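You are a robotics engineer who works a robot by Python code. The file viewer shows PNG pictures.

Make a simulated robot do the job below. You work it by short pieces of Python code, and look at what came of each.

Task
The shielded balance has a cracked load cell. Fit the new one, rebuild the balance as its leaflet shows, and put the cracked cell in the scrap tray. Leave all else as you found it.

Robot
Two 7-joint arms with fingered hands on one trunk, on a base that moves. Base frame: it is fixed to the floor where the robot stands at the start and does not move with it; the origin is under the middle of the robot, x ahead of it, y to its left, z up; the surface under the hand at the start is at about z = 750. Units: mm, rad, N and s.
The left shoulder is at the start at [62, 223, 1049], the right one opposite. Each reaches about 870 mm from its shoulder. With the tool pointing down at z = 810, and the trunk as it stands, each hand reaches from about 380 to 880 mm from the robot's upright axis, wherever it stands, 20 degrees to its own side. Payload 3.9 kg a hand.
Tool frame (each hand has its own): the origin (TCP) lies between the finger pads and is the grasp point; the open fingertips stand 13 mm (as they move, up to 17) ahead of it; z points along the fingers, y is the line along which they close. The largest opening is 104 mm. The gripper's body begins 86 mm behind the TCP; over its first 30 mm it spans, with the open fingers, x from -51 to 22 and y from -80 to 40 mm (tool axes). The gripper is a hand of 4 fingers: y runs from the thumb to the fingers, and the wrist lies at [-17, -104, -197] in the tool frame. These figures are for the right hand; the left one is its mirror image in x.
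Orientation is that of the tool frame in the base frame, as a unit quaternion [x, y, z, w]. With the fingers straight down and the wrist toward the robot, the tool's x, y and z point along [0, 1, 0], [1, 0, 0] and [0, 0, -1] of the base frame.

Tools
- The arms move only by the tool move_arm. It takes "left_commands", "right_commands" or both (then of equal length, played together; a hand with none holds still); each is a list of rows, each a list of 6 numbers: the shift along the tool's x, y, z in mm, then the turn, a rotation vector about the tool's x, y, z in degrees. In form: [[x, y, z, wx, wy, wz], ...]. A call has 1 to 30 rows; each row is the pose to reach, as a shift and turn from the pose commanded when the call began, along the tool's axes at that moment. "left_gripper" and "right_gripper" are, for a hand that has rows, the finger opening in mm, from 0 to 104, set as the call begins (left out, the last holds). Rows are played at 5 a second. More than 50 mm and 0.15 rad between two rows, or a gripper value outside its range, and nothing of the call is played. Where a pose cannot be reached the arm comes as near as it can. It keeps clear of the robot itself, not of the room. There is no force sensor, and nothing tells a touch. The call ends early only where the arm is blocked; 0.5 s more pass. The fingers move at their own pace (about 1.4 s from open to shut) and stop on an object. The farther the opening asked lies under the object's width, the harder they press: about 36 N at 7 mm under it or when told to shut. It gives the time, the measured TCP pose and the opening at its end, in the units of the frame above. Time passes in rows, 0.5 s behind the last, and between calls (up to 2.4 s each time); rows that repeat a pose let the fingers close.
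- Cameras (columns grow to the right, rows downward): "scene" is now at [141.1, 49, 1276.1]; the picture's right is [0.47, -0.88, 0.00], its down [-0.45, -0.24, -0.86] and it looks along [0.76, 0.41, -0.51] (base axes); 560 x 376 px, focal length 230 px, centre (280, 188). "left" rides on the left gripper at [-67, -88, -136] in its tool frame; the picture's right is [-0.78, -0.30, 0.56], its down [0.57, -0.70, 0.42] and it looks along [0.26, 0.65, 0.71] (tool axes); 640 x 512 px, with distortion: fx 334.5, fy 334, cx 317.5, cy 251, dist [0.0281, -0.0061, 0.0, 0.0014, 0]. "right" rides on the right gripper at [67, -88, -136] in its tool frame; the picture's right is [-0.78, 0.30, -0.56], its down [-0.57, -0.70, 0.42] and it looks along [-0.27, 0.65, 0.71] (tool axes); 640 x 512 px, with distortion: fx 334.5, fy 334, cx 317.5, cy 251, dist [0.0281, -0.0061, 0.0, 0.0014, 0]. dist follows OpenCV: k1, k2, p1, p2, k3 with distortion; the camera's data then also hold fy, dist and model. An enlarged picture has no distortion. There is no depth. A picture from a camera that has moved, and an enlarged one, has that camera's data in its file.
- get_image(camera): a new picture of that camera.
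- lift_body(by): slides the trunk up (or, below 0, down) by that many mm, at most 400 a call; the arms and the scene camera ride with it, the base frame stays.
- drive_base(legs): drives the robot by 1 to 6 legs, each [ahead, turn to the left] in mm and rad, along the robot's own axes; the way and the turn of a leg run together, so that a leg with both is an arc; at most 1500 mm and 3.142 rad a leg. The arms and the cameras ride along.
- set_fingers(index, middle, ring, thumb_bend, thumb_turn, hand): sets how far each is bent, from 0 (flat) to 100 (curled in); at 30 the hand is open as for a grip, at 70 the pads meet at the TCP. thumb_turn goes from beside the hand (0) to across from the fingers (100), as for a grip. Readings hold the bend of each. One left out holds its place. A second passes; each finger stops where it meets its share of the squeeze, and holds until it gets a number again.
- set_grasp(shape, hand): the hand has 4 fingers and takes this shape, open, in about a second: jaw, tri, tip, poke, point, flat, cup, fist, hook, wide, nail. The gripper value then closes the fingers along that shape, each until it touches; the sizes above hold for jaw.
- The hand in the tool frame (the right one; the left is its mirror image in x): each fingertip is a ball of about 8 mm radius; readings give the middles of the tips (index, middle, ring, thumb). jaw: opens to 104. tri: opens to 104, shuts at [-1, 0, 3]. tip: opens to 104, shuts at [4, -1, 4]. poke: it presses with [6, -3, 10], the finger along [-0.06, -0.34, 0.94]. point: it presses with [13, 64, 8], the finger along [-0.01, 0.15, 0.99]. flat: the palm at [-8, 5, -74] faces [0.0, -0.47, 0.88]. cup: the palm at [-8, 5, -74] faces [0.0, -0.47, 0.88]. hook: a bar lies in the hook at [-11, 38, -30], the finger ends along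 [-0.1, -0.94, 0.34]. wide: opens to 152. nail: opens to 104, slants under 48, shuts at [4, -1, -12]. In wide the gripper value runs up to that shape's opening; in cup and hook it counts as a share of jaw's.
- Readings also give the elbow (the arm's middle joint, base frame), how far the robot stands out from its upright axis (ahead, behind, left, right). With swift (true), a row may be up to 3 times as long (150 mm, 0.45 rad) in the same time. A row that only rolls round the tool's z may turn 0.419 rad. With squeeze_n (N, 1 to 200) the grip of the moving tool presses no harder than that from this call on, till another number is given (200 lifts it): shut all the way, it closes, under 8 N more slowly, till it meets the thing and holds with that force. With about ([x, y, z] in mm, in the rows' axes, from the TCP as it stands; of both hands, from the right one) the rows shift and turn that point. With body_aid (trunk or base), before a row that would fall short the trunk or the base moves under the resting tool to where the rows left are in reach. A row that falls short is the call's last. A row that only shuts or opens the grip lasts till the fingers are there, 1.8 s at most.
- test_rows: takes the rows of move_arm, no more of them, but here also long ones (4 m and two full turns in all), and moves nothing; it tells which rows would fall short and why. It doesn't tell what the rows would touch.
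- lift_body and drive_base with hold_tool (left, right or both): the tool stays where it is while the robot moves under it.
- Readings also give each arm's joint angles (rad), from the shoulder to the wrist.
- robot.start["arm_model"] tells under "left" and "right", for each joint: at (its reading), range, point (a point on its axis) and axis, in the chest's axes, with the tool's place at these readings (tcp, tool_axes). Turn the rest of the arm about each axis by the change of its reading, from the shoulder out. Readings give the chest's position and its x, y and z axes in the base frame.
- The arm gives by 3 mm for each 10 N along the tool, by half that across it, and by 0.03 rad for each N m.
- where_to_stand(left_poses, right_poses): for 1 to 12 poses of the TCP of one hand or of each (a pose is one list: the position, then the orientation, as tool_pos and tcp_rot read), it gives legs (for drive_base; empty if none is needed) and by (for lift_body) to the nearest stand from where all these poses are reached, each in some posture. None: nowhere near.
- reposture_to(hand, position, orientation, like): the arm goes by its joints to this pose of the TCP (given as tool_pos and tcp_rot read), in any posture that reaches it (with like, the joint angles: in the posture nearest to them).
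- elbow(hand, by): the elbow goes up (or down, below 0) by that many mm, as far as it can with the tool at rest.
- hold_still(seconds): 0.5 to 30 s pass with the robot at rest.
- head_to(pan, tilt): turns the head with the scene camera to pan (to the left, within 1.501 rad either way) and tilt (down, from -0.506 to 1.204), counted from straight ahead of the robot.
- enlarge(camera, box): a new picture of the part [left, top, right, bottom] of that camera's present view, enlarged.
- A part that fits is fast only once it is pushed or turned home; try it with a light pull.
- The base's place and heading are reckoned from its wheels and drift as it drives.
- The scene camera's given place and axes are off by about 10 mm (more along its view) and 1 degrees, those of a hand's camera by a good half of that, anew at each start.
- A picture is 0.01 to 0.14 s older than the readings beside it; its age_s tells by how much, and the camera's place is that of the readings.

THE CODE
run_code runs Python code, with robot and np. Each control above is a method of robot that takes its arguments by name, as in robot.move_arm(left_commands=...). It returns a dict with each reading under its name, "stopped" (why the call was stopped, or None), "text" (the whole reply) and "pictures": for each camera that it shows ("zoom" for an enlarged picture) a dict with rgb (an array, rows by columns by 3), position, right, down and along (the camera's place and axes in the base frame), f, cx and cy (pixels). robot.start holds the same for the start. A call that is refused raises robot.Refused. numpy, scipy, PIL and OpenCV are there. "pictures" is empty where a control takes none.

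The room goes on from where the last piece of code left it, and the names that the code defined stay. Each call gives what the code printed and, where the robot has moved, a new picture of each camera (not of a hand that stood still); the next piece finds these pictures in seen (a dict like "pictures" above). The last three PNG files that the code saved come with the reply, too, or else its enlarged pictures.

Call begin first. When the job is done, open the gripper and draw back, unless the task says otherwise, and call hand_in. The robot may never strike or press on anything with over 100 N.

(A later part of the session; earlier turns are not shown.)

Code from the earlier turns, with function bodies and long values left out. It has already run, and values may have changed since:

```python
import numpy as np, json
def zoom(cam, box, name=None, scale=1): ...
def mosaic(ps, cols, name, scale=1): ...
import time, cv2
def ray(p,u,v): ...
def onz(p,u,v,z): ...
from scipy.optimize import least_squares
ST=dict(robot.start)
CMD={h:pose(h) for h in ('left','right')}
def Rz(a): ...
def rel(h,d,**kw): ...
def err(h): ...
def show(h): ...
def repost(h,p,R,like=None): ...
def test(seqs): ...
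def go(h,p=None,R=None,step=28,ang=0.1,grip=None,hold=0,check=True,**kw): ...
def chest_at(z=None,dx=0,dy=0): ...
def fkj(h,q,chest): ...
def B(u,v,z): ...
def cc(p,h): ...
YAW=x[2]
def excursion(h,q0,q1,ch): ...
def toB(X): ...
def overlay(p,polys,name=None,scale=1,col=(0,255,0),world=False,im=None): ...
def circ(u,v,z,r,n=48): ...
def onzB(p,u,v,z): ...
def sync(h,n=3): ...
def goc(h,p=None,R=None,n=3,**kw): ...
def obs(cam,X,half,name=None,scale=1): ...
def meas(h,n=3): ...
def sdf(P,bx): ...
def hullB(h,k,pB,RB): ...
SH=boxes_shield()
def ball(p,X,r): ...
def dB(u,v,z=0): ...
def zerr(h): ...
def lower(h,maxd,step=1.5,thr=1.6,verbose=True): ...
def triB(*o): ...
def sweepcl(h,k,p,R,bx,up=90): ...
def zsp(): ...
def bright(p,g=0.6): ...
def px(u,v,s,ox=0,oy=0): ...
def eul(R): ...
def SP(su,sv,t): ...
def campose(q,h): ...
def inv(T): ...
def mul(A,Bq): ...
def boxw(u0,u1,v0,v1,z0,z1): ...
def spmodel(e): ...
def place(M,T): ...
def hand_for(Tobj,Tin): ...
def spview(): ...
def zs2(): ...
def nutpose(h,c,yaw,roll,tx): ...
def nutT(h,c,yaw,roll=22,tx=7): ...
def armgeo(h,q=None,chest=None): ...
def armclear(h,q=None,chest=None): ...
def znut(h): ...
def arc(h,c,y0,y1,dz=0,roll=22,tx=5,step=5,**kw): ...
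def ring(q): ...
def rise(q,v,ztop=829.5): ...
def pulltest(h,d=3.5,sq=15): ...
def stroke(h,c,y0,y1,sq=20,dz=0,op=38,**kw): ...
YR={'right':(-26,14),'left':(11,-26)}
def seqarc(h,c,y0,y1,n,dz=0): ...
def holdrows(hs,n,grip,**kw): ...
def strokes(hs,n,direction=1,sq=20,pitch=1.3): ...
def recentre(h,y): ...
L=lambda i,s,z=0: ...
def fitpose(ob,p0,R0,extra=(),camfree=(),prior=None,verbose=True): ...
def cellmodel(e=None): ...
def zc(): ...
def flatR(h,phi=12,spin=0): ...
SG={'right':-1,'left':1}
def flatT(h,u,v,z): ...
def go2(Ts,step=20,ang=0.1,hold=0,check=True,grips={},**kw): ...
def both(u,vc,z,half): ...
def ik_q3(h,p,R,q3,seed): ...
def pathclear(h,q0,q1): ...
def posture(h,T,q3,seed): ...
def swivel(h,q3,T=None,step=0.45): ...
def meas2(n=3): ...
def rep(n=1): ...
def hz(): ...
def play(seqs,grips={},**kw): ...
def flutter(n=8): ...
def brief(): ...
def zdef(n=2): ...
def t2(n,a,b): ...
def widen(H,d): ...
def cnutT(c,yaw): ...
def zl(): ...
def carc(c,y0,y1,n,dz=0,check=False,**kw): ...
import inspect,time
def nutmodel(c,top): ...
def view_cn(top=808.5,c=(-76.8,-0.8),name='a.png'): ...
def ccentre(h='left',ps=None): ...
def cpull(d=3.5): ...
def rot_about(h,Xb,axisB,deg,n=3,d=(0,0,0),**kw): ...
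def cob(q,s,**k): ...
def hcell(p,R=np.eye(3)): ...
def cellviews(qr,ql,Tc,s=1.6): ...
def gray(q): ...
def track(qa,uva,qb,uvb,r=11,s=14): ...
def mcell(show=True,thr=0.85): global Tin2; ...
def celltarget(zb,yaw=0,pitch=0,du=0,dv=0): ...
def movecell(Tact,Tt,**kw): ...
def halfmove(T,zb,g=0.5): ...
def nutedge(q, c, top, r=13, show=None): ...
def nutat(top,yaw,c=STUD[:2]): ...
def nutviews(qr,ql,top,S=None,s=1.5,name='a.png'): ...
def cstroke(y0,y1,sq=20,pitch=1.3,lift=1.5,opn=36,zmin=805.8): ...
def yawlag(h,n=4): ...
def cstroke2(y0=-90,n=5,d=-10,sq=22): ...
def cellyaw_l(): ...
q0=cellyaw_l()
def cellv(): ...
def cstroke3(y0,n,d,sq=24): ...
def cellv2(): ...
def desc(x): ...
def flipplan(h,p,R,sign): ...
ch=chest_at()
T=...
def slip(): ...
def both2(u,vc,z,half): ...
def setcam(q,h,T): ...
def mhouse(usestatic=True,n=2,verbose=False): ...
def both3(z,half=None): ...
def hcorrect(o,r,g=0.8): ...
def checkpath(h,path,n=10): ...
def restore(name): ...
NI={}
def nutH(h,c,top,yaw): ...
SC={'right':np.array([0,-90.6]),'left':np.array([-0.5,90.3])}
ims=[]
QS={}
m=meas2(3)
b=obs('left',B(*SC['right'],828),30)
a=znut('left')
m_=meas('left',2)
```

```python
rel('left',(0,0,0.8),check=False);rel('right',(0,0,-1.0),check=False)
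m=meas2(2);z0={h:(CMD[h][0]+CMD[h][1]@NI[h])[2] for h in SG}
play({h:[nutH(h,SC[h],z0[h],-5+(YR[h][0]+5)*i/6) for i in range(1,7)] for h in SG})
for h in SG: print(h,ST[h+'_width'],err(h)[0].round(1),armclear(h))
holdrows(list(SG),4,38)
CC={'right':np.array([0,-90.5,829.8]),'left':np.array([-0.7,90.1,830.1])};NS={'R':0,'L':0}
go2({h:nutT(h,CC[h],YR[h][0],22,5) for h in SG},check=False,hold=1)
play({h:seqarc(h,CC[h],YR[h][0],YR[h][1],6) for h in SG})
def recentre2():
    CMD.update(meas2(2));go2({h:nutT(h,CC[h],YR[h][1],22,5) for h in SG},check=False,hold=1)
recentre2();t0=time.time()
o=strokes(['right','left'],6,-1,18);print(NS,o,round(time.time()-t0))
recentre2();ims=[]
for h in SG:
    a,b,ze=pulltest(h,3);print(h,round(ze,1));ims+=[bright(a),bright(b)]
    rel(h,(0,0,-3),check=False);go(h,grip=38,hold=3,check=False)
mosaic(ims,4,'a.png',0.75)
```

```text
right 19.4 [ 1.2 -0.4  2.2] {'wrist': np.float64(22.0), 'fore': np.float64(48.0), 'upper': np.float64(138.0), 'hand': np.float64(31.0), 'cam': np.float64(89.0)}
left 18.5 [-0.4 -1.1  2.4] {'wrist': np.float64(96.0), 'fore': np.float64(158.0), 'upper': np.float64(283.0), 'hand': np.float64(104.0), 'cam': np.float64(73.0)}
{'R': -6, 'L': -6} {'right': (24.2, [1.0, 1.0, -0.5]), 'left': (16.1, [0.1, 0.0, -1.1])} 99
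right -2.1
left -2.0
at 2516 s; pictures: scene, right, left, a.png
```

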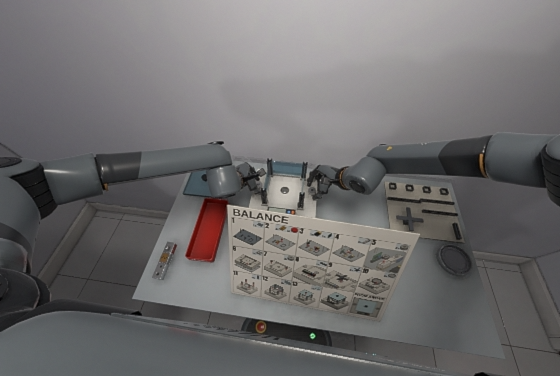

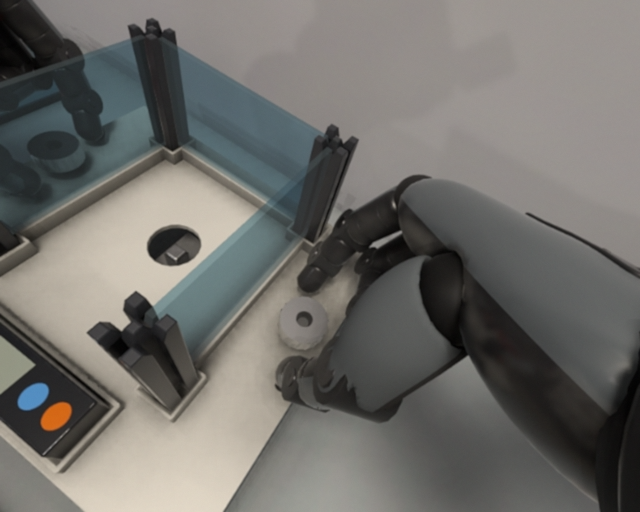

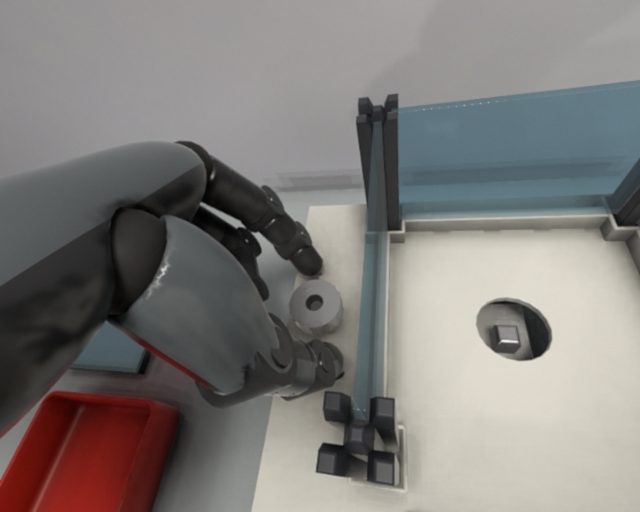

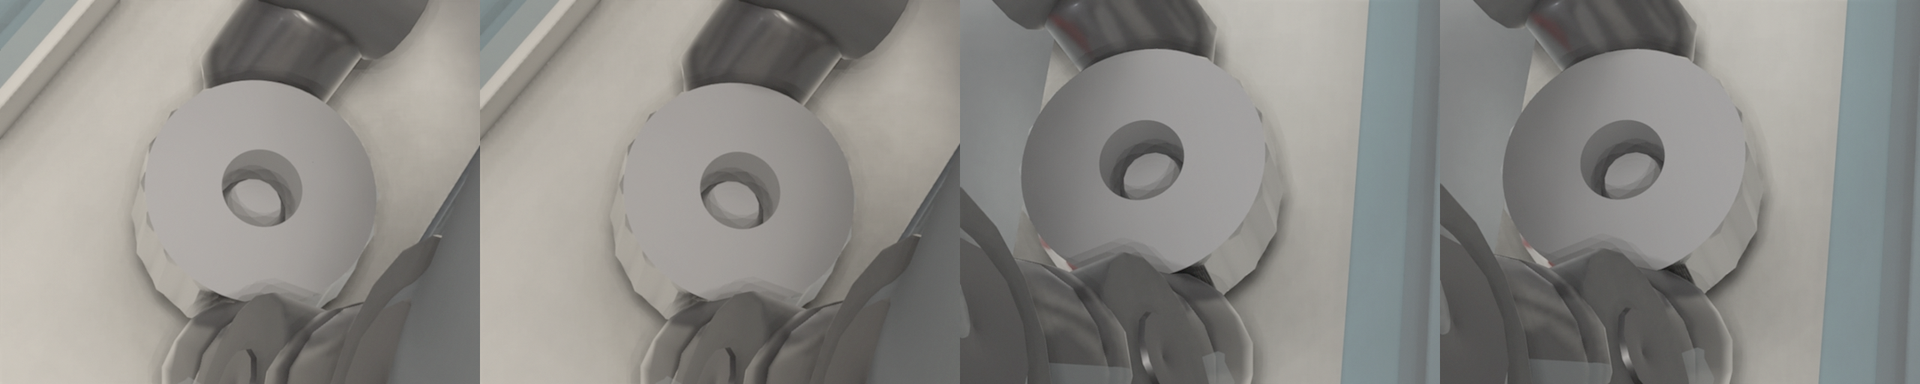

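```python
for h in SG: CC[h][2]+=0.7
t0=time.time()
for j in range(5):
    recentre2();o=strokes(['right','left'],4,-1,18);print(NS,o,[round(CC[h][2],1) for h in SG],ST['chest position'][2],round(time.time()-t0))
mosaic([bright(znut(h)) for h in SG],2,'a.png')
```

```text
{'R': -10, 'L': -10} {'right': (19.9, [0.3, 1.3, 0.5]), 'left': (17.7, [2.0, 0.0, -0.1])} [np.float64(829.1), np.float64(829.5)] 1299.0 63
{'R': -14, 'L': -14} {'right': (20.1, [0.1, 1.0, 1.0]), 'left': (16.1, [-0.2, -0.5, -0.9])} [np.float64(828.5), np.float64(828.9)] 1300.9 142
{'R': -18, 'L': -18} {'right': (21.2, [0.2, -2.6, -0.2]), 'left': (18.0, [0.2, -0.8, -0.7])} [np.float64(827.9), np.float64(828.4)] 1298.3 216
{'R': -22, 'L': -22} {'right': (20.9, [0.3, -0.0, -1.4]), 'left': (22.3, [-1.1, -1.1, 0.9])} [np.float64(827.3), np.float64(827.9)] 1301.8 307
{'R': -26, 'L': -26} {'right': (20.6, [0.2, 0.7, -1.0]), 'left': (19.1, [1.8, 2.8, -0.1])} [np.float64(826.7), np.float64(827.3)] 1299.9 439
at 2679 s; pictures: scene, a.png
```

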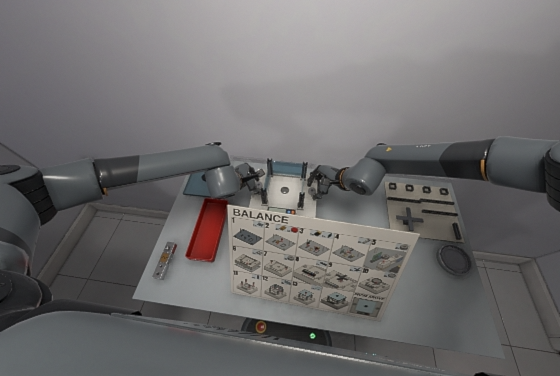

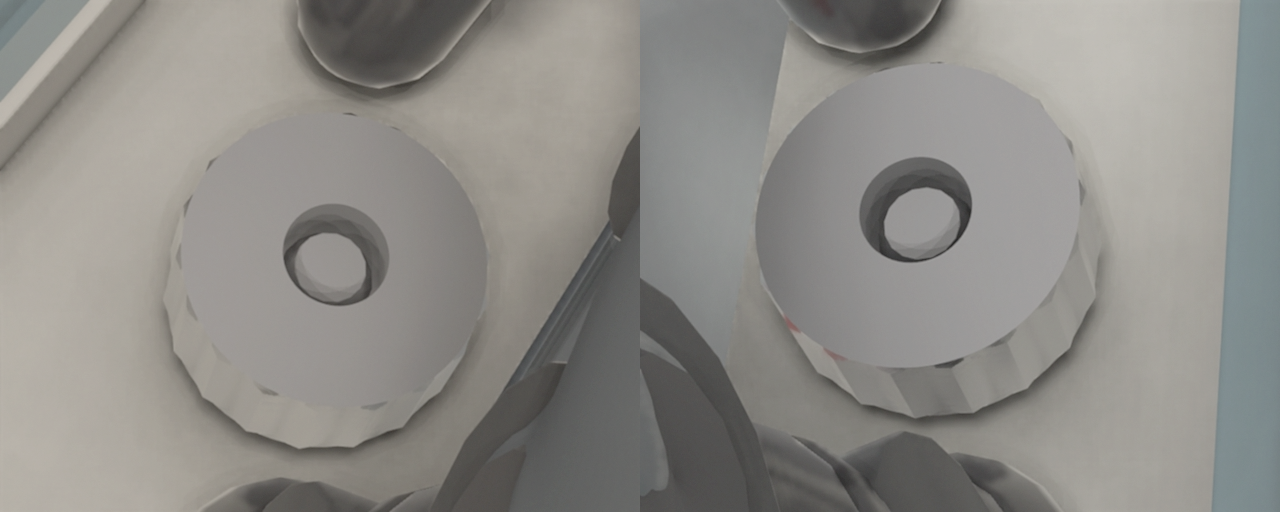

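```python
t0=time.time()
for j in range(3):
    for h in SG: CC[h][2]=max(CC[h][2],826.4)
    recentre2();o=strokes(['right','left'],4 if j<2 else 2,-1,18);print(NS,o,[round(CC[h][2],1) for h in SG],ST['chest position'][2],round(time.time()-t0))
mosaic([bright(znut(h)) for h in SG],2,'a.png')
```

```text
{'R': -30, 'L': -30} {'right': (21.8, [1.5, 1.6, -1.1]), 'left': (19.8, [0.8, -1.0, -0.7])} [np.float64(826.2), np.float64(826.8)] 1298.4 132
{'R': -34, 'L': -34} {'right': (20.5, [-0.0, -2.4, 0.8]), 'left': (21.8, [1.7, -0.7, 0.0])} [np.float64(825.8), np.float64(826.3)] 1298.3 272
{'R': -36, 'L': -36} {'right': (21.1, [-0.8, 3.5, -0.0]), 'left': (22.4, [-0.0, 1.1, 0.4])} [np.float64(826.1), np.float64(826.1)] 1297.6 345
at 2763 s; pictures: scene, a.png
```

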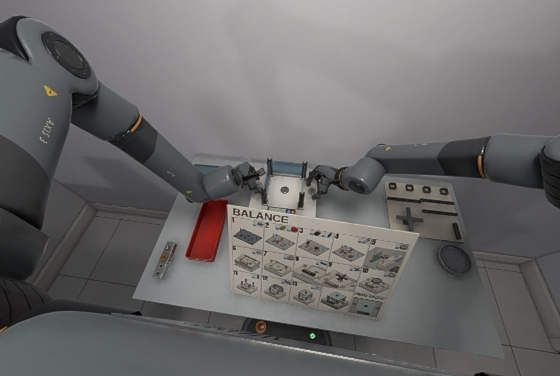

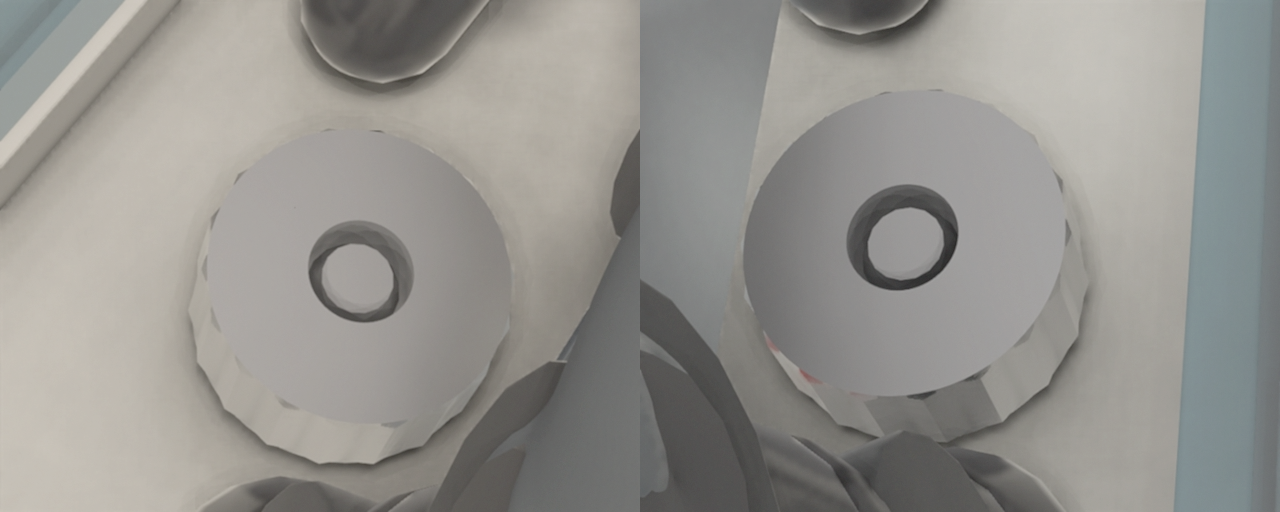

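```python
show('left');show('right')
t,R_,pts,ax=armgeo('left');print([toB(p).round().tolist() for p in pts])
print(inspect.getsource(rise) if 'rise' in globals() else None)
```

```text
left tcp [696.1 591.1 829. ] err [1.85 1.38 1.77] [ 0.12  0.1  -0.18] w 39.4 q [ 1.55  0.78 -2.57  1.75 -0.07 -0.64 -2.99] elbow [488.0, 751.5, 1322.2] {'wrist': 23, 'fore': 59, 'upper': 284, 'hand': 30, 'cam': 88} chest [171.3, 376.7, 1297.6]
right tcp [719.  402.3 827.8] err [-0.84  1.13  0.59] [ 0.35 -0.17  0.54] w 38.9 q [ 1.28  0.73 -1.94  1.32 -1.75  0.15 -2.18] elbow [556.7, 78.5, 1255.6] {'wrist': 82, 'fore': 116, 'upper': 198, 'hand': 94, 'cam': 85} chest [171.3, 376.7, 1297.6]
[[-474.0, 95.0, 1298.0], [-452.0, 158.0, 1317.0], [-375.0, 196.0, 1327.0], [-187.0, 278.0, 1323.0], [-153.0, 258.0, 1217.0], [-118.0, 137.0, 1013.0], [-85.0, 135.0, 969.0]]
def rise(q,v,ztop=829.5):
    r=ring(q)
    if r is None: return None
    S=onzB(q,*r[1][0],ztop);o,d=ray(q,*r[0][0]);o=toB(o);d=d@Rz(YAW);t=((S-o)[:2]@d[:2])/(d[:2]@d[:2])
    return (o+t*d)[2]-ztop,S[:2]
at 2763 s; pictures: none, as the robot has not moved
```

```python
sync('left',2)
go('left',*nutT('left',(0,96,850),-22,22,5),step=6);show('left')
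go('left',*nutT('left',(0,130,920),-22,22,5),step=12);show('left')
go('left',*nutT('left',(-5,215,985),-22,22,5),step=15);show('left')
q0=np.array(ST['left_joint angles']);ch=chest_at();T=CMD['left'];best=[]
for q3 in(-1.2,-1.5,-1.8,-2.1):
    try: q=ik_q3('left',*T,q3,[0.8,1.4,q3,1.8,-2.1,0.55,-1.7])
    except AssertionError: continue
    P=np.array([toB(fkj('left',q0+(q-q0)*s,ch)[0]) for s in np.linspace(0,1,9)])
    print(q.round(2),np.round(excursion('left',q0,q,ch)),pathclear('left',q0,q),P.min(0).round(),P.max(0).round())
```

```text
left tcp [691.1 595.2 844.8] err [-3.53 -0.56 -6.3 ] [-0.68  0.66  0.1 ] w 36.3 q [ 1.58  0.85 -2.58  1.78 -0.16 -0.57 -3.  ] elbow [479.6, 765.0, 1339.2] {'wrist': 35, 'fore': 73, 'upper': 298, 'hand': 39, 'cam': 81} chest [171.1, 375.9, 1296.6]
Traceback (most recent call last):
  File "code201", line 3, in <module>
    go('left',*nutT('left',(0,130,920),-22,22,5),step=12);show('left')
    ~~^^^^^^^^^^^^^^^^^^^^^^^^^^^^^^^^^^^^^^^^^^^^^^^^^^^
  File "code12", line 20, in go
    if not ok: raise RuntimeError(t)
               ^^^^^^^^^^^^^^^^^^^^^
RuntimeError: left hand would fall short: row 2, 3, 4, 5, 6, 7 (row 2: joint 3, 7 at its end (1 is at the shoulder); short by 13.0 mm and 0.017 rad; another posture of the arm reaches the last pose; with body_aid the robot looks for a place from which the rows are in reach)
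left fingertips at the last pose, as now bent (base frame): [[717.0, 634.0, 913.0], [677.0, 655.0, 955.0], [664.0, 671.0, 955.0], [666.0, 617.0, 916.0]]
at 2765 s; pictures: scene, left
```

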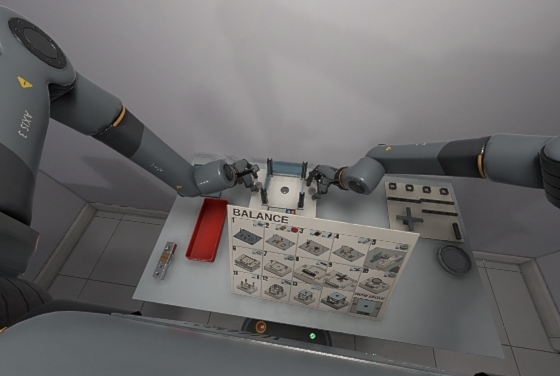

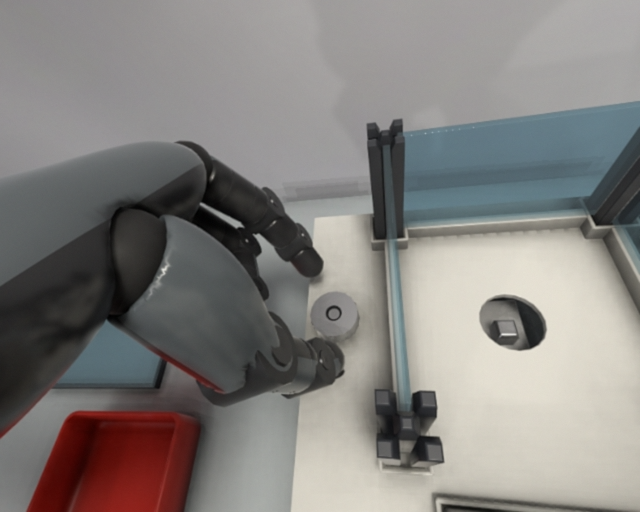

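```python
sync('left',2);q0=np.array(ST['left_joint angles']);ch=chest_at();p0,R0=fkj('left',q0,ch)[:2]
def sh_to(d):
    def f(x):
        q=q0.copy();q[[0,1,3]]+=x;return fkj('left',q,ch)[0]-(p0+dB(*d))
    q=q0.copy();q[[0,1,3]]+=least_squares(f,np.zeros(3)).x;return q
qa=sh_to((0,15,40));qb=sh_to((0,110,150));qb[2]+=0.05;qb[6]+=0.08
seq=[];cl=[]
for a_,b_,n in((q0,qa,5),(qa,qb,12)):
    for i in range(1,n+1):
        q=a_+(b_-a_)*i/n;p,R_=fkj('left',q,ch)[:2];Tq=(CMD['left'][0]+p-p0,R_@R0.T@CMD['left'][1]);seq.append(Tq)
        cl.append((int(min(armclear('left',q,ch).values())),int(sdf(hullB('left','tip38',toB(Tq[0]),Rz(-YAW)@Tq[1]),SH).min())))
print(cl,qb.round(2));ok,t=test({'left':seq});print(t[:200])
assert ok and min(min(c) for c in cl)>5
play({'left':seq});show('left')
q0=np.array(ST['left_joint angles']);T=nutT('left',(-5,215,990),-22,22,5);plans=[]
for q3 in(-1.2,-1.5,-1.8,-2.1):
    try: q=ik_q3('left',*T,q3,[0.8,1.4,q3,1.8,-2.1,0.55,-1.7])
    except AssertionError: continue
    P=np.array([toB(fkj('left',q0+(q-q0)*s,ch)[0]) for s in np.linspace(0,1,9)]);plans.append(q)
    print(q.round(2),np.round(excursion('left',q0,q,ch)),pathclear('left',q0,q),P.min(0).round(),P.max(0).round())
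```

```text
[(36, 21), (39, 23), (44, 26), (48, 28), (53, 32), (61, 40), (70, 49), (78, 59), (87, 70), (96, 81), (104, 93), (111, 104), (119, 116), (125, 127), (132, 139), (139, 151), (145, 163)] [ 1.76  1.55 -2.53  2.15 -0.16 -0.57 -2.92]
every row is in reach
left fingertips at the last pose, as now bent (base frame): [[722.0, 710.0, 1016.0], [668.0, 720.0, 1043.0], [649.0, 727.0, 1037.0], [685.0, 672.0, 1021.0]]
left tcp [ 698.9  695.2 1018.2] err [1.8  0.59 1.49] [0.13 0.24 0.03] w 36.5 q [ 1.74  1.56 -2.5   2.15 -0.13 -0.57 -2.95] elbow [321.5, 867.4, 1395.9] {'wrist': 155, 'fore': 163, 'upper': 353, 'hand': 147, 'cam': 191} chest [170.9, 375.9, 1297.1]
[ 0.86  1.63 -1.2   1.91 -1.98  0.58 -1.83] [131.   0. 705.] 114.0 [-37.  78. 991.] [  15.  220. 1056.]
[ 1.12  1.64 -1.5   1.91 -1.98  0.53 -1.77] [121.   0. 705.] 117.0 [-35.  88. 991.] [  16.  220. 1056.]
[ 1.39  1.63 -1.8   1.91 -1.99  0.47 -1.71] [113.   0. 705.] 119.0 [-35.  96. 991.] [  16.  220. 1055.]
[ 1.65  1.59 -2.1   1.9  -2.01  0.41 -1.63] [106.   0. 705.] 120.0 [-35. 103. 991.] [  16.  220. 1053.]
at 2771 s; pictures: scene, left
```

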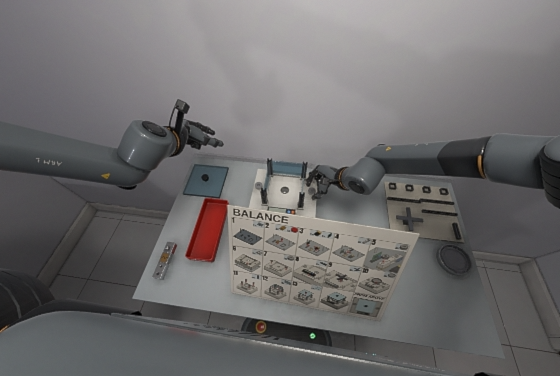

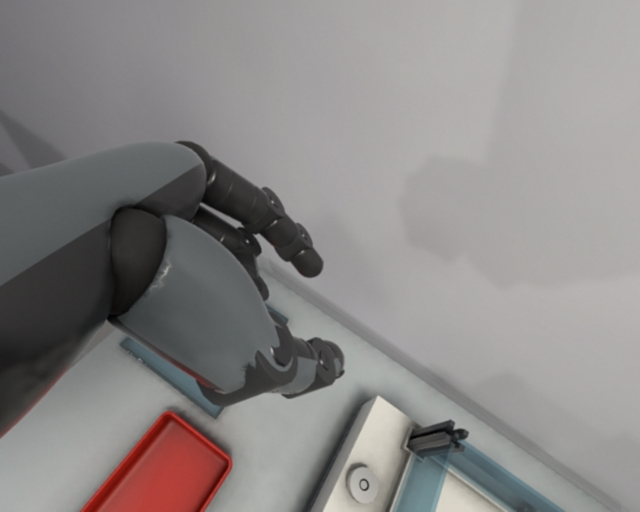

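```python
repost('left',*T,like=plans[0]);show('left');sync('left',1)
go('left',*nutT('left',(0,150,930),-12,22,5),step=15)
go('left',*nutT('left',(0,104,885),-12,22,5),step=12);show('left')
goc('left',*nutT('left',(*CC['left'][:2],842),-20,22,5),step=8,grip=38)
CC['left'][2]=826.3;CC['right'][2]=826.0
go('left',*nutT('left',CC['left'],-20,22,5),step=3,check=False);go('left',*nutT('left',CC['left'],-26,22,5),check=False)
recentre2();show('left');show('right')
for h,v in (('right',-90),('left',90)): print(h,rise(znut(h),v))
```

```text
left tcp [676.8 714.8 992. ] err [0.53 1.36 0.9 ] [0.07 0.08 0.05] w 36.5 q [ 0.92  1.64 -1.26  1.91 -1.97  0.58 -1.82] elbow [287.1, 891.6, 1335.7] {'wrist': 190, 'fore': 258, 'upper': 342, 'hand': 174, 'cam': 166} chest [172.3, 377.8, 1294.5]
left tcp [696.3 604.5 886. ] err [ 1.68  0.65 -0.1 ] [-0.14 -0.24 -0.04] w 36.5 q [ 0.83  1.22 -1.25  1.76 -2.33  0.61 -1.7 ] elbow [361.3, 862.0, 1241.1] {'wrist': 76, 'fore': 142, 'upper': 306, 'hand': 77, 'cam': 84} chest [170.9, 377.3, 1289.8]
left tcp [694.3 591.1 828.9] err [0.05 1.38 1.5 ] [-0.02 -0.24 -0.39] w 37.4 q [ 0.69  1.04 -1.17  1.72 -2.67  0.81 -1.33] elbow [365.8, 837.4, 1183.1] {'wrist': 21, 'fore': 85, 'upper': 273, 'hand': 29, 'cam': 85} chest [170.5, 378.0, 1290.2]
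right tcp [720.4 403.7 829.4] err [0.56 2.53 2.3 ] [ 0.31 -0.08  0.07] w 38.5 q [ 1.29  0.74 -1.92  1.34 -1.8   0.17 -2.13] elbow [554.1, 76.5, 1254.3] {'wrist': 81, 'fore': 114, 'upper': 196, 'hand': 92, 'cam': 85} chest [170.5, 378.0, 1290.2]
right (np.float64(1.3220748139319767), array([ -0.54, -91.56]))
left (np.float64(1.0976433605618467), array([ 0.99, 89.4 ]))
at 2785 s; pictures: scene, left, 4540_zoom.png, 4541_zoom.png
```

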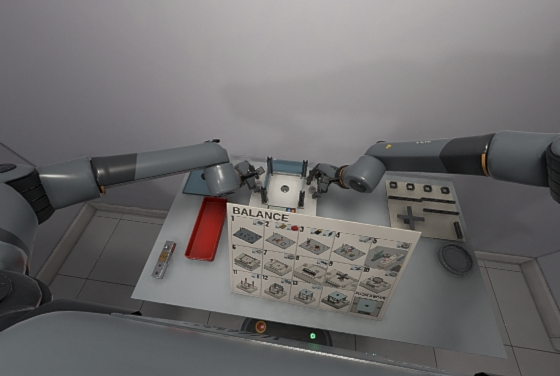

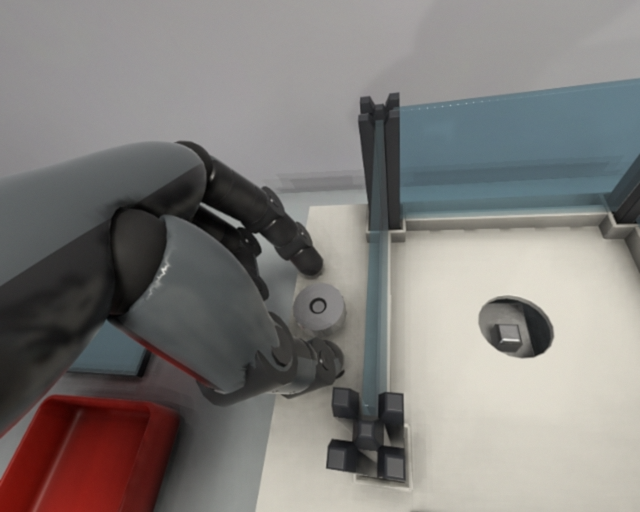

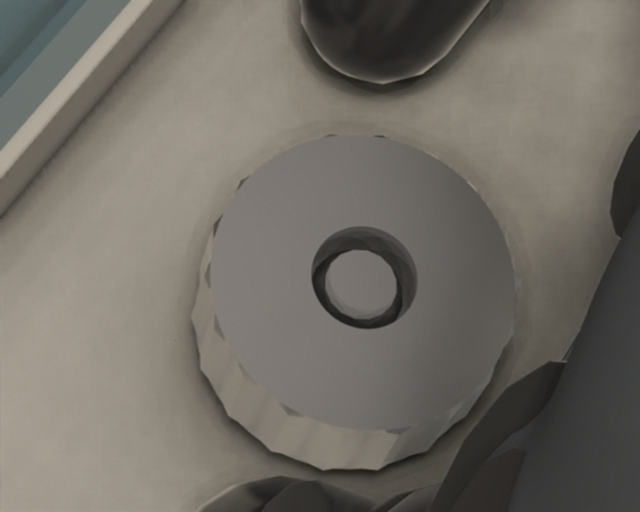

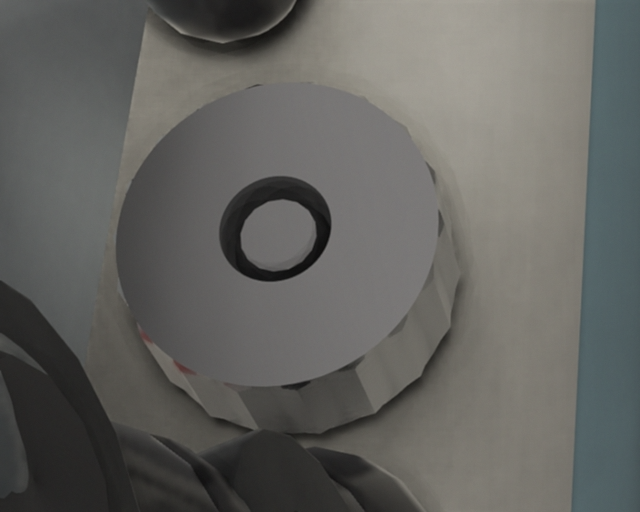

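```python
YT={'right':(6,-24),'left':(-26,4)};YNOW={'right':14,'left':-26};DEG={'right':0,'left':0}
def tstroke(hs,sq=24,n=3):
    holdrows(hs,2,38)
    play({h:seqarc(h,CC[h]+[0,0,0.8],YNOW[h],YT[h][0],6)+[nutT(h,CC[h]+[0,0,0.8],YT[h][0],22,5)] for h in hs})
    for h in hs: YNOW[h]=YT[h][0];sync(h,3)
    go2({h:nutT(h,CC[h],YNOW[h],22,5) for h in hs},check=False,hold=1)
    holdrows(hs,5,5,squeeze_n=sq);ims={h:[] for h in hs};act=list(hs);log={h:[] for h in hs}
    for k in range(n+1):
        if k and act:
            d={h:(YT[h][1]-YT[h][0])/n for h in act}
            play({h:seqarc(h,CC[h],YNOW[h],YNOW[h]+d[h],2) for h in act})
            for h in act: YNOW[h]+=d[h];DEG[h]+=abs(d[h])
        for h in hs:
            q=znut(h);ims[h].append(cv2.resize(bright(q)['rgb'][60:490,100:560],(230,215),interpolation=cv2.INTER_AREA))
            e=((campose(q,h)[0]-CMD[h][0])+err(h)[0])/2@Rz(YAW);log[h].append((e.round(1).tolist(),ST[h+'_width']))
            if h in act and (np.linalg.norm(e[:2])>3.8 or not 13<ST[h+'_width']<27): act.remove(h)
    for h in hs:
        print(h,DEG[h],log[h]);assert min(armclear(h).values())>10
    holdrows(hs,3,38)
    print('   rise',[(h,None if (r_:=rise(znut(h),0)) is None else round(r_[0],2)) for h in hs],[np.round(ST[h+'_joint angles'],1).tolist() for h in hs])
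    return sum((ims[h] for h in hs),[])
ims=[]
for k in range(4): ims+=tstroke(['right','left'])
mosaic(ims,8,'a.png')
```

```text
right 30.0 [([-1.6, 0.6, 0.3], 21.5), ([-1.3, 0.7, 0.5], 21.4), ([-0.8, 0.9, -0.2], 21.3), ([-0.8, 0.2, 0.5], 21.3)]
left 30.0 [([-1.0, -3.6, 0.4], 20.5), ([-1.0, -3.2, 0.8], 20.4), ([-0.7, -2.1, 1.2], 20.1), ([-0.1, -0.9, 0.1], 20.1)]
   rise [('right', np.float64(1.13)), ('left', np.float64(0.98))] [[1.0, 0.7, -1.4, 1.6, -2.7, 0.9, -1.1], [1.0, 1.1, -1.6, 1.5, -1.9, 0.3, -2.2]]
right 60.0 [([-2.0, 1.0, 0.6], 21.5), ([-3.0, 0.9, 1.5], 21.1), ([-2.3, 1.3, 0.9], 20.7), ([-3.2, 2.4, -0.5], 21.3)]
left 60.0 [([0.5, -1.5, 0.6], 20.2), ([0.2, -1.8, 0.3], 19.5), ([0.5, -0.8, 0.9], 19.5), ([-0.3, -1.8, 0.4], 19.4)]
   rise [('right', np.float64(0.98)), ('left', np.float64(0.91))] [[1.0, 0.7, -1.4, 1.6, -2.7, 0.9, -1.1], [1.0, 1.1, -1.6, 1.5, -1.9, 0.2, -2.2]]
right 70.0 [([-2.6, 1.1, 0.2], 20.1), ([-3.3, 2.1, 0.9], 20.1), ([-3.0, 1.1, 0.2], 20.2), ([-3.0, 1.0, 0.2], 19.9)]
left 90.0 [([-1.3, -1.0, 0.3], 20.7), ([-1.2, -1.2, 0.0], 20.7), ([-1.0, 0.3, 1.0], 20.7), ([-0.6, -0.1, 0.7], 20.7)]
   rise [('right', np.float64(1.01)), ('left', np.float64(0.82))] [[1.1, 0.8, -1.5, 1.5, -2.5, 0.6, -1.5], [1.0, 1.1, -1.7, 1.5, -1.9, 0.2, -2.2]]
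right 100.0 [([-1.3, 1.2, -0.2], 23.1), ([-1.9, 2.1, 0.9], 22.2), ([-1.3, 1.4, 0.6], 22.4), ([-1.1, 0.9, 0.1], 22.4)]
left 120.0 [([0.2, -0.8, -0.1], 21.6), ([-0.1, -1.2, 0.1], 21.6), ([-0.1, -1.0, -0.4], 22.0), ([0.3, -0.1, 0.3], 21.5)]
   rise [('right', np.float64(0.76)), ('left', np.float64(0.73))] [[1.0, 0.7, -1.4, 1.6, -2.7, 0.9, -1.1], [1.0, 1.1, -1.7, 1.5, -1.9, 0.2, -2.2]]
at 2835 s; pictures: scene, right, left, a.png
```

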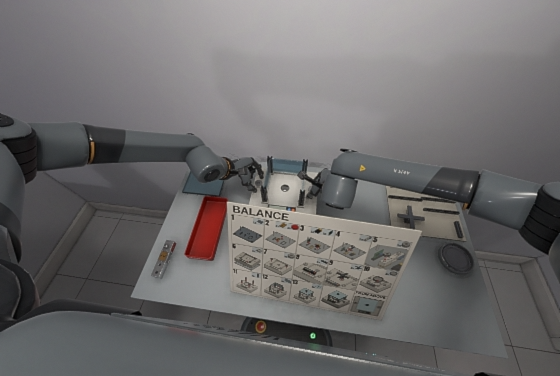

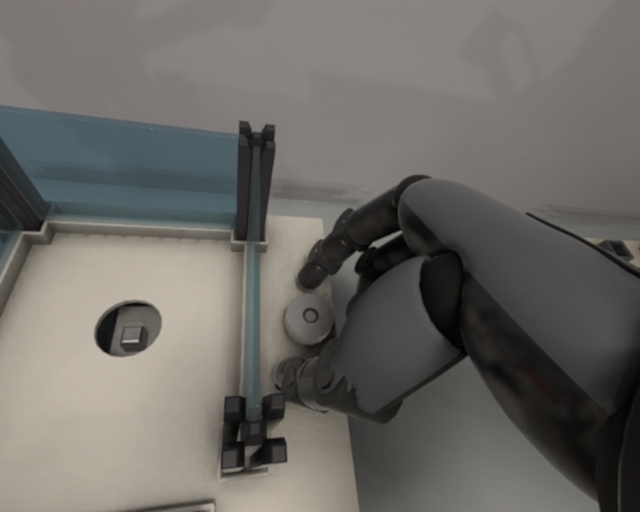

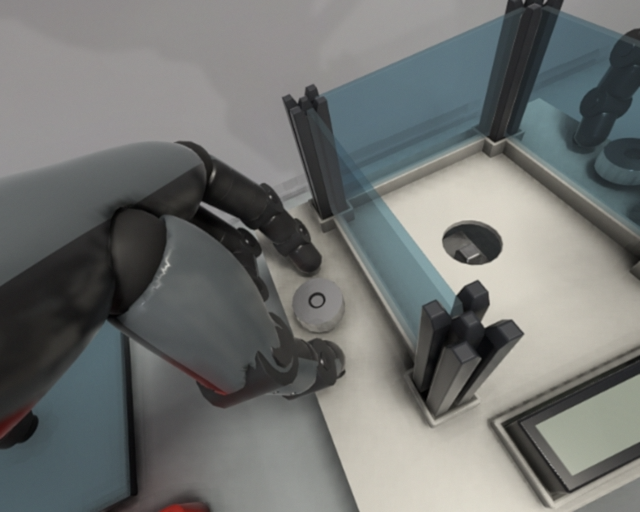

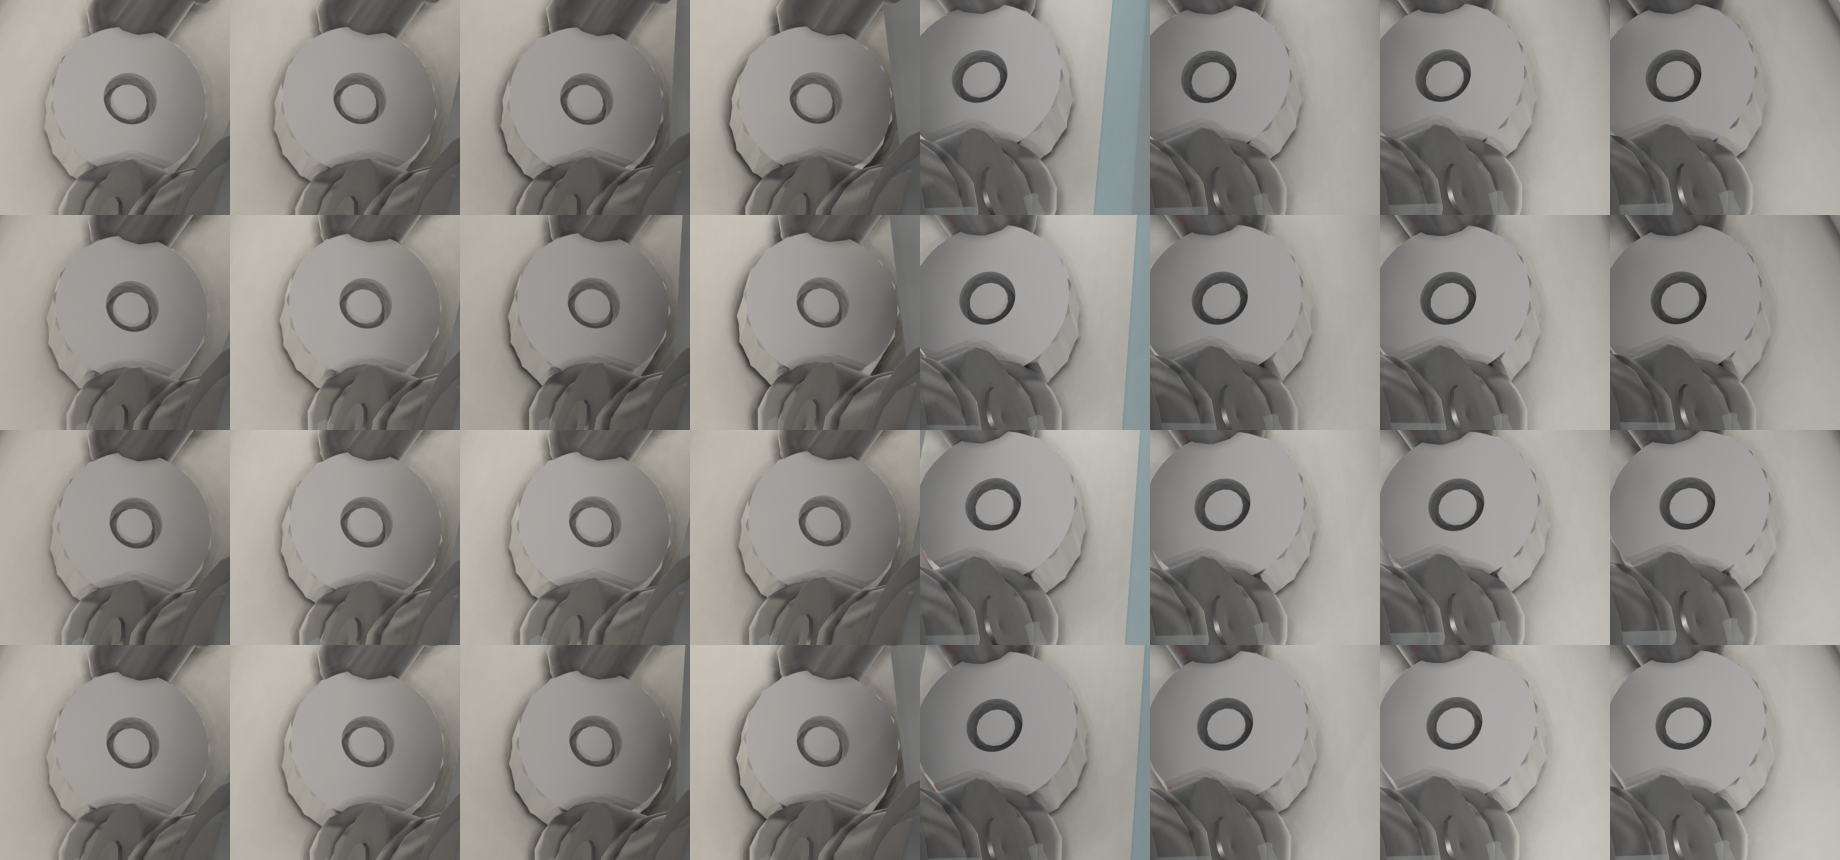

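```python
CC['right'][:2]+=[-1.4,0.9];CC['left'][:2]+=[-0.2,-0.9]
ims=[]
for k in range(4): ims+=tstroke(['right','left'])
mosaic(ims,8,'a.png')
```

```text
!! right off by [-4.33  8.77  0.4 ] 0.028
right 100.0 [([-4.4, 9.3, 0.2], 15.3), ([-4.3, 9.3, 0.1], 15.0), ([-3.8, 8.7, 0.2], 14.6), ([-4.0, 8.9, 0.2], 14.5)]
left 150.0 [([-0.4, 0.9, 0.5], 21.7), ([0.6, 0.7, 0.6], 21.4), ([0.8, 0.3, 0.5], 21.1), ([0.2, -0.0, -0.1], 21.1)]
   rise [('right', np.float64(0.85)), ('left', np.float64(0.63))] [[1.2, 0.8, -1.7, 1.4, -2.2, 0.4, -1.8], [1.0, 1.1, -1.7, 1.5, -1.9, 0.2, -2.2]]
right 100.0 [([-1.1, 3.8, -1.1], 20.4), ([-1.2, 3.8, -1.0], 20.5), ([-1.2, 3.8, -1.0], 20.4), ([-1.1, 3.9, -1.1], 20.2)]
left 180.0 [([0.1, -1.0, 0.4], 21.6), ([-0.0, -0.8, 0.3], 21.6), ([0.6, -0.9, -0.7], 21.4), ([0.1, -0.8, -0.3], 21.2)]
   rise [('right', np.float64(1.02)), ('left', np.float64(0.54))] [[1.1, 0.8, -1.7, 1.4, -2.2, 0.4, -1.8], [1.1, 1.1, -1.7, 1.5, -1.9, 0.2, -2.2]]
right 110.0 [([-0.9, 2.8, -0.7], 20.5), ([-1.1, 4.3, 0.8], 20.1), ([-1.2, 3.9, 0.6], 20.1), ([-0.8, 4.0, 0.7], 20.2)]
left 210.0 [([0.8, -1.0, 0.3], 21.3), ([-0.3, -0.9, 0.7], 21.3), ([-0.1, -1.7, 0.4], 21.2), ([0.4, -0.2, -0.9], 20.8)]
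   rise [('right', np.float64(0.9)), ('left', np.float64(0.51))] [[1.0, 0.8, -1.5, 1.5, -2.5, 0.6, -1.5], [1.0, 1.1, -1.7, 1.5, -1.9, 0.2, -2.2]]
right 140.0 [([-0.2, 1.2, -0.4], 22.3), ([0.2, 2.0, -0.1], 22.1), ([-0.4, 2.0, 0.5], 21.3), ([0.5, 2.4, 0.4], 21.2)]
left 240.0 [([0.2, -0.2, -0.2], 21.9), ([-0.8, 0.4, 0.6], 21.8), ([0.8, -0.1, 0.2], 21.3), ([0.2, 0.7, -0.1], 21.0)]
   rise [('right', np.float64(0.7)), ('left', np.float64(0.5))] [[0.9, 0.7, -1.4, 1.6, -2.7, 1.0, -1.1], [1.1, 1.1, -1.7, 1.5, -1.9, 0.2, -2.2]]
at 2886 s; pictures: scene, a.png
```

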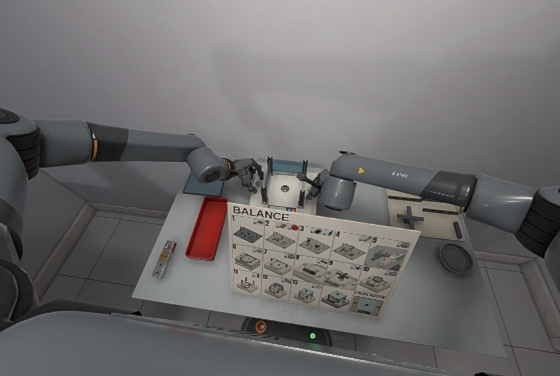

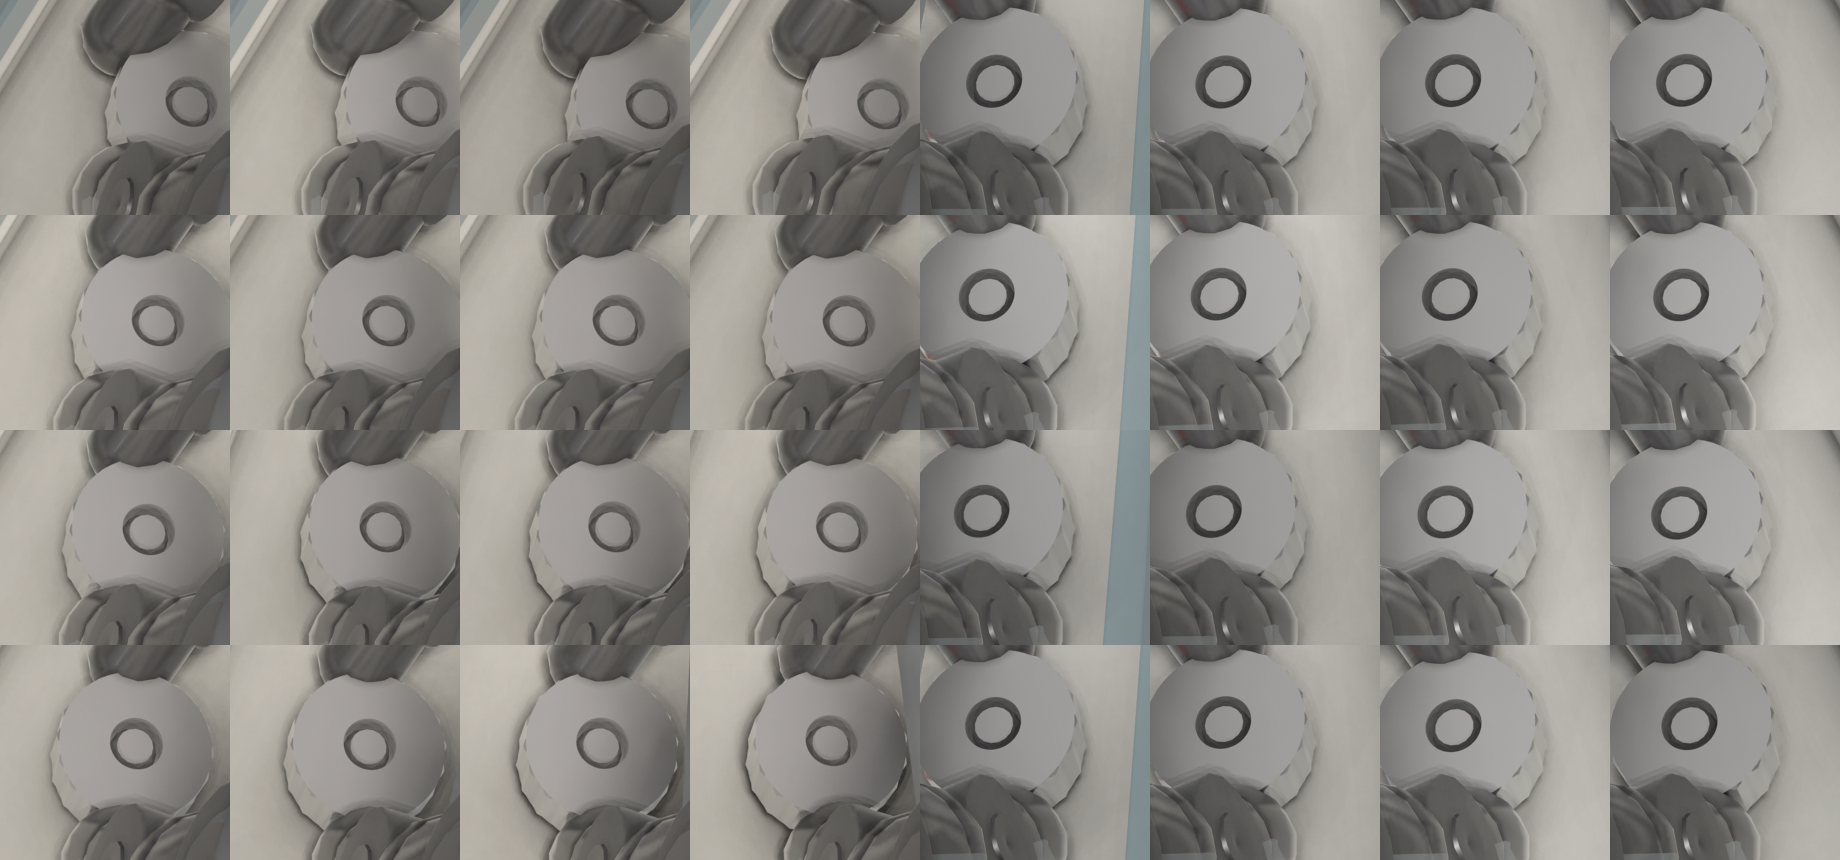

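```python
NID={'right':np.array([3.9,0.3,1.1]),'left':np.array([-3.9,-0.9,1.2])}
def viscentre(h):
    for t in range(2):
        q=znut(h);r_=ring(q)
        if r_ is None: print('no ring');return
        p,R_=campose(q,h);X=p+R_@NID[h];S=onz(q,*r_[1][0],829.5+(X[2]-(CC[h][2]+2.2))*0.5)
        d=(S-X)*[1,1,0]
        if np.linalg.norm(d)<0.6 or np.linalg.norm(d)>5: break
        keep=CMD[h];go(h,CMD[h][0]+d,check=False,hold=1);CMD[h]=keep
    return (d@Rz(YAW)).round(1)
def tstroke(hs,sq=24,n=3):
    holdrows(hs,2,38)
    play({h:seqarc(h,CC[h]+[0,0,0.8],YNOW[h],YT[h][0],6)+[nutT(h,CC[h]+[0,0,0.8],YT[h][0],22,5)] for h in hs})
    for h in hs: YNOW[h]=YT[h][0];sync(h,2)
    go2({h:nutT(h,CC[h],YNOW[h],22,5) for h in hs},check=False,hold=1)
    vc={h:viscentre(h) for h in hs}
    holdrows(hs,5,5,squeeze_n=sq);ims={h:[] for h in hs};act=list(hs);log={h:[] for h in hs};e0={}
    for k in range(n+1):
        if k and act:
            d={h:(YT[h][1]-YT[h][0])/n for h in act}
            play({h:seqarc(h,CC[h],YNOW[h],YNOW[h]+d[h],2) for h in act})
            for h in act: YNOW[h]+=d[h];DEG[h]+=abs(d[h])
        for h in hs:
            q=znut(h);r_=ring(q);ims[h].append(cv2.resize(bright(q)['rgb'][60:490,(100 if h=='right' else 20):(560 if h=='right' else 480)],(230,215),interpolation=cv2.INTER_AREA))
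            off=None if r_ is None else round((r_[0][0][0]-(360 if h=='right' else 234))/12,1)
            log[h].append((off,ST[h+'_width']))
            if h in act and ((off is not None and abs(off)>3.5) or not 16<ST[h+'_width']<27): act.remove(h)
    for h in hs:
        print(h,DEG[h],vc[h],log[h]);assert min(armclear(h).values())>10
    holdrows(hs,3,38)
    print('   rise',[(h,None if (r_:=rise(znut(h),0)) is None else round(float(r_[0]),2)) for h in hs],[np.round(ST[h+'_joint angles'],1).tolist() for h in hs])
    return sum((ims[h] for h in hs),[])
CC['right'][:2]=[-0.6,-90.6];ims=[]
for k in range(4): ims+=tstroke(['right','left'])
mosaic(ims,8,'a.png')
```

```text
right 140.0 [-4.3  3.4  0. ] [(5.1, 21.4), (5.4, 21.4), (5.4, 21.4), (5.4, 21.4)]
left 270.0 [-0.2 -0.7  0. ] [(-1.7, 20.7), (-0.8, 19.9), (1.0, 19.9), (1.8, 19.7)]
   rise [('right', 0.82), ('left', 0.48)] [[1.1, 0.8, -1.6, 1.4, -2.2, 0.4, -1.8], [1.1, 1.1, -1.7, 1.5, -1.9, 0.2, -2.2]]
right 170.0 [-0.2 -0.2  0. ] [(0.1, 21.6), (1.3, 21.2), (0.8, 20.1), (0.1, 20.5)]
left 300.0 [ 0.3 -0.8  0. ] [(0.0, 21.3), (-1.9, 20.7), (-2.1, 20.7), (-0.1, 20.6)]
   rise [('right', 0.81), ('left', 0.48)] [[0.9, 0.7, -1.4, 1.6, -2.7, 0.9, -1.2], [1.1, 1.1, -1.7, 1.4, -1.8, 0.2, -2.2]]
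!! right off by [-7.62  2.63  1.1 ] 0.016
!! right off by [-7.74  9.97 -1.3 ] 0.023
right 170.0 [-1.2  2.2  0. ] [(11.1, 20.9), (11.1, 20.8), (11.1, 20.8), (11.3, 20.4)]
left 330.0 [-0.4 -0.2  0. ] [(-0.2, 20.7), (-2.4, 20.2), (-2.6, 19.5), (0.3, 19.7)]
!! right off by [-9.04  6.57  1.1 ] 0.007
   rise [('right', 0.72), ('left', 0.48)] [[1.1, 0.8, -1.6, 1.4, -2.2, 0.4, -1.8], [1.1, 1.1, -1.8, 1.5, -1.9, 0.2, -2.1]]
!! right off by [-8.84  6.57  1.3 ] 0.006
!! right off by [-6.74  7.17  0.7 ] 0.007
!! right off by [-6.44  7.27  0.7 ] 0.007
!! right off by [-5.44  7.27  0.6 ] 0.007
!! left off by [-0.33 -9.24 -0.8 ] 0.022
right 200.0 [ 0.  -0.2  0. ] [(-1.5, 22.0), (-1.0, 21.4), (-2.7, 21.1), (-4.3, 21.2)]
left 360.0 [ 1.2 -1.9  0. ] [(-2.8, 22.5), (-2.8, 21.7), (-3.1, 21.7), (-8.3, 19.0)]
   rise [('right', 0.88), ('left', 0.48)] [[0.9, 0.7, -1.4, 1.6, -2.7, 1.0, -1.2], [1.1, 1.1, -1.7, 1.5, -1.9, 0.2, -2.2]]
at 2943 s; pictures: scene, right, a.png
```

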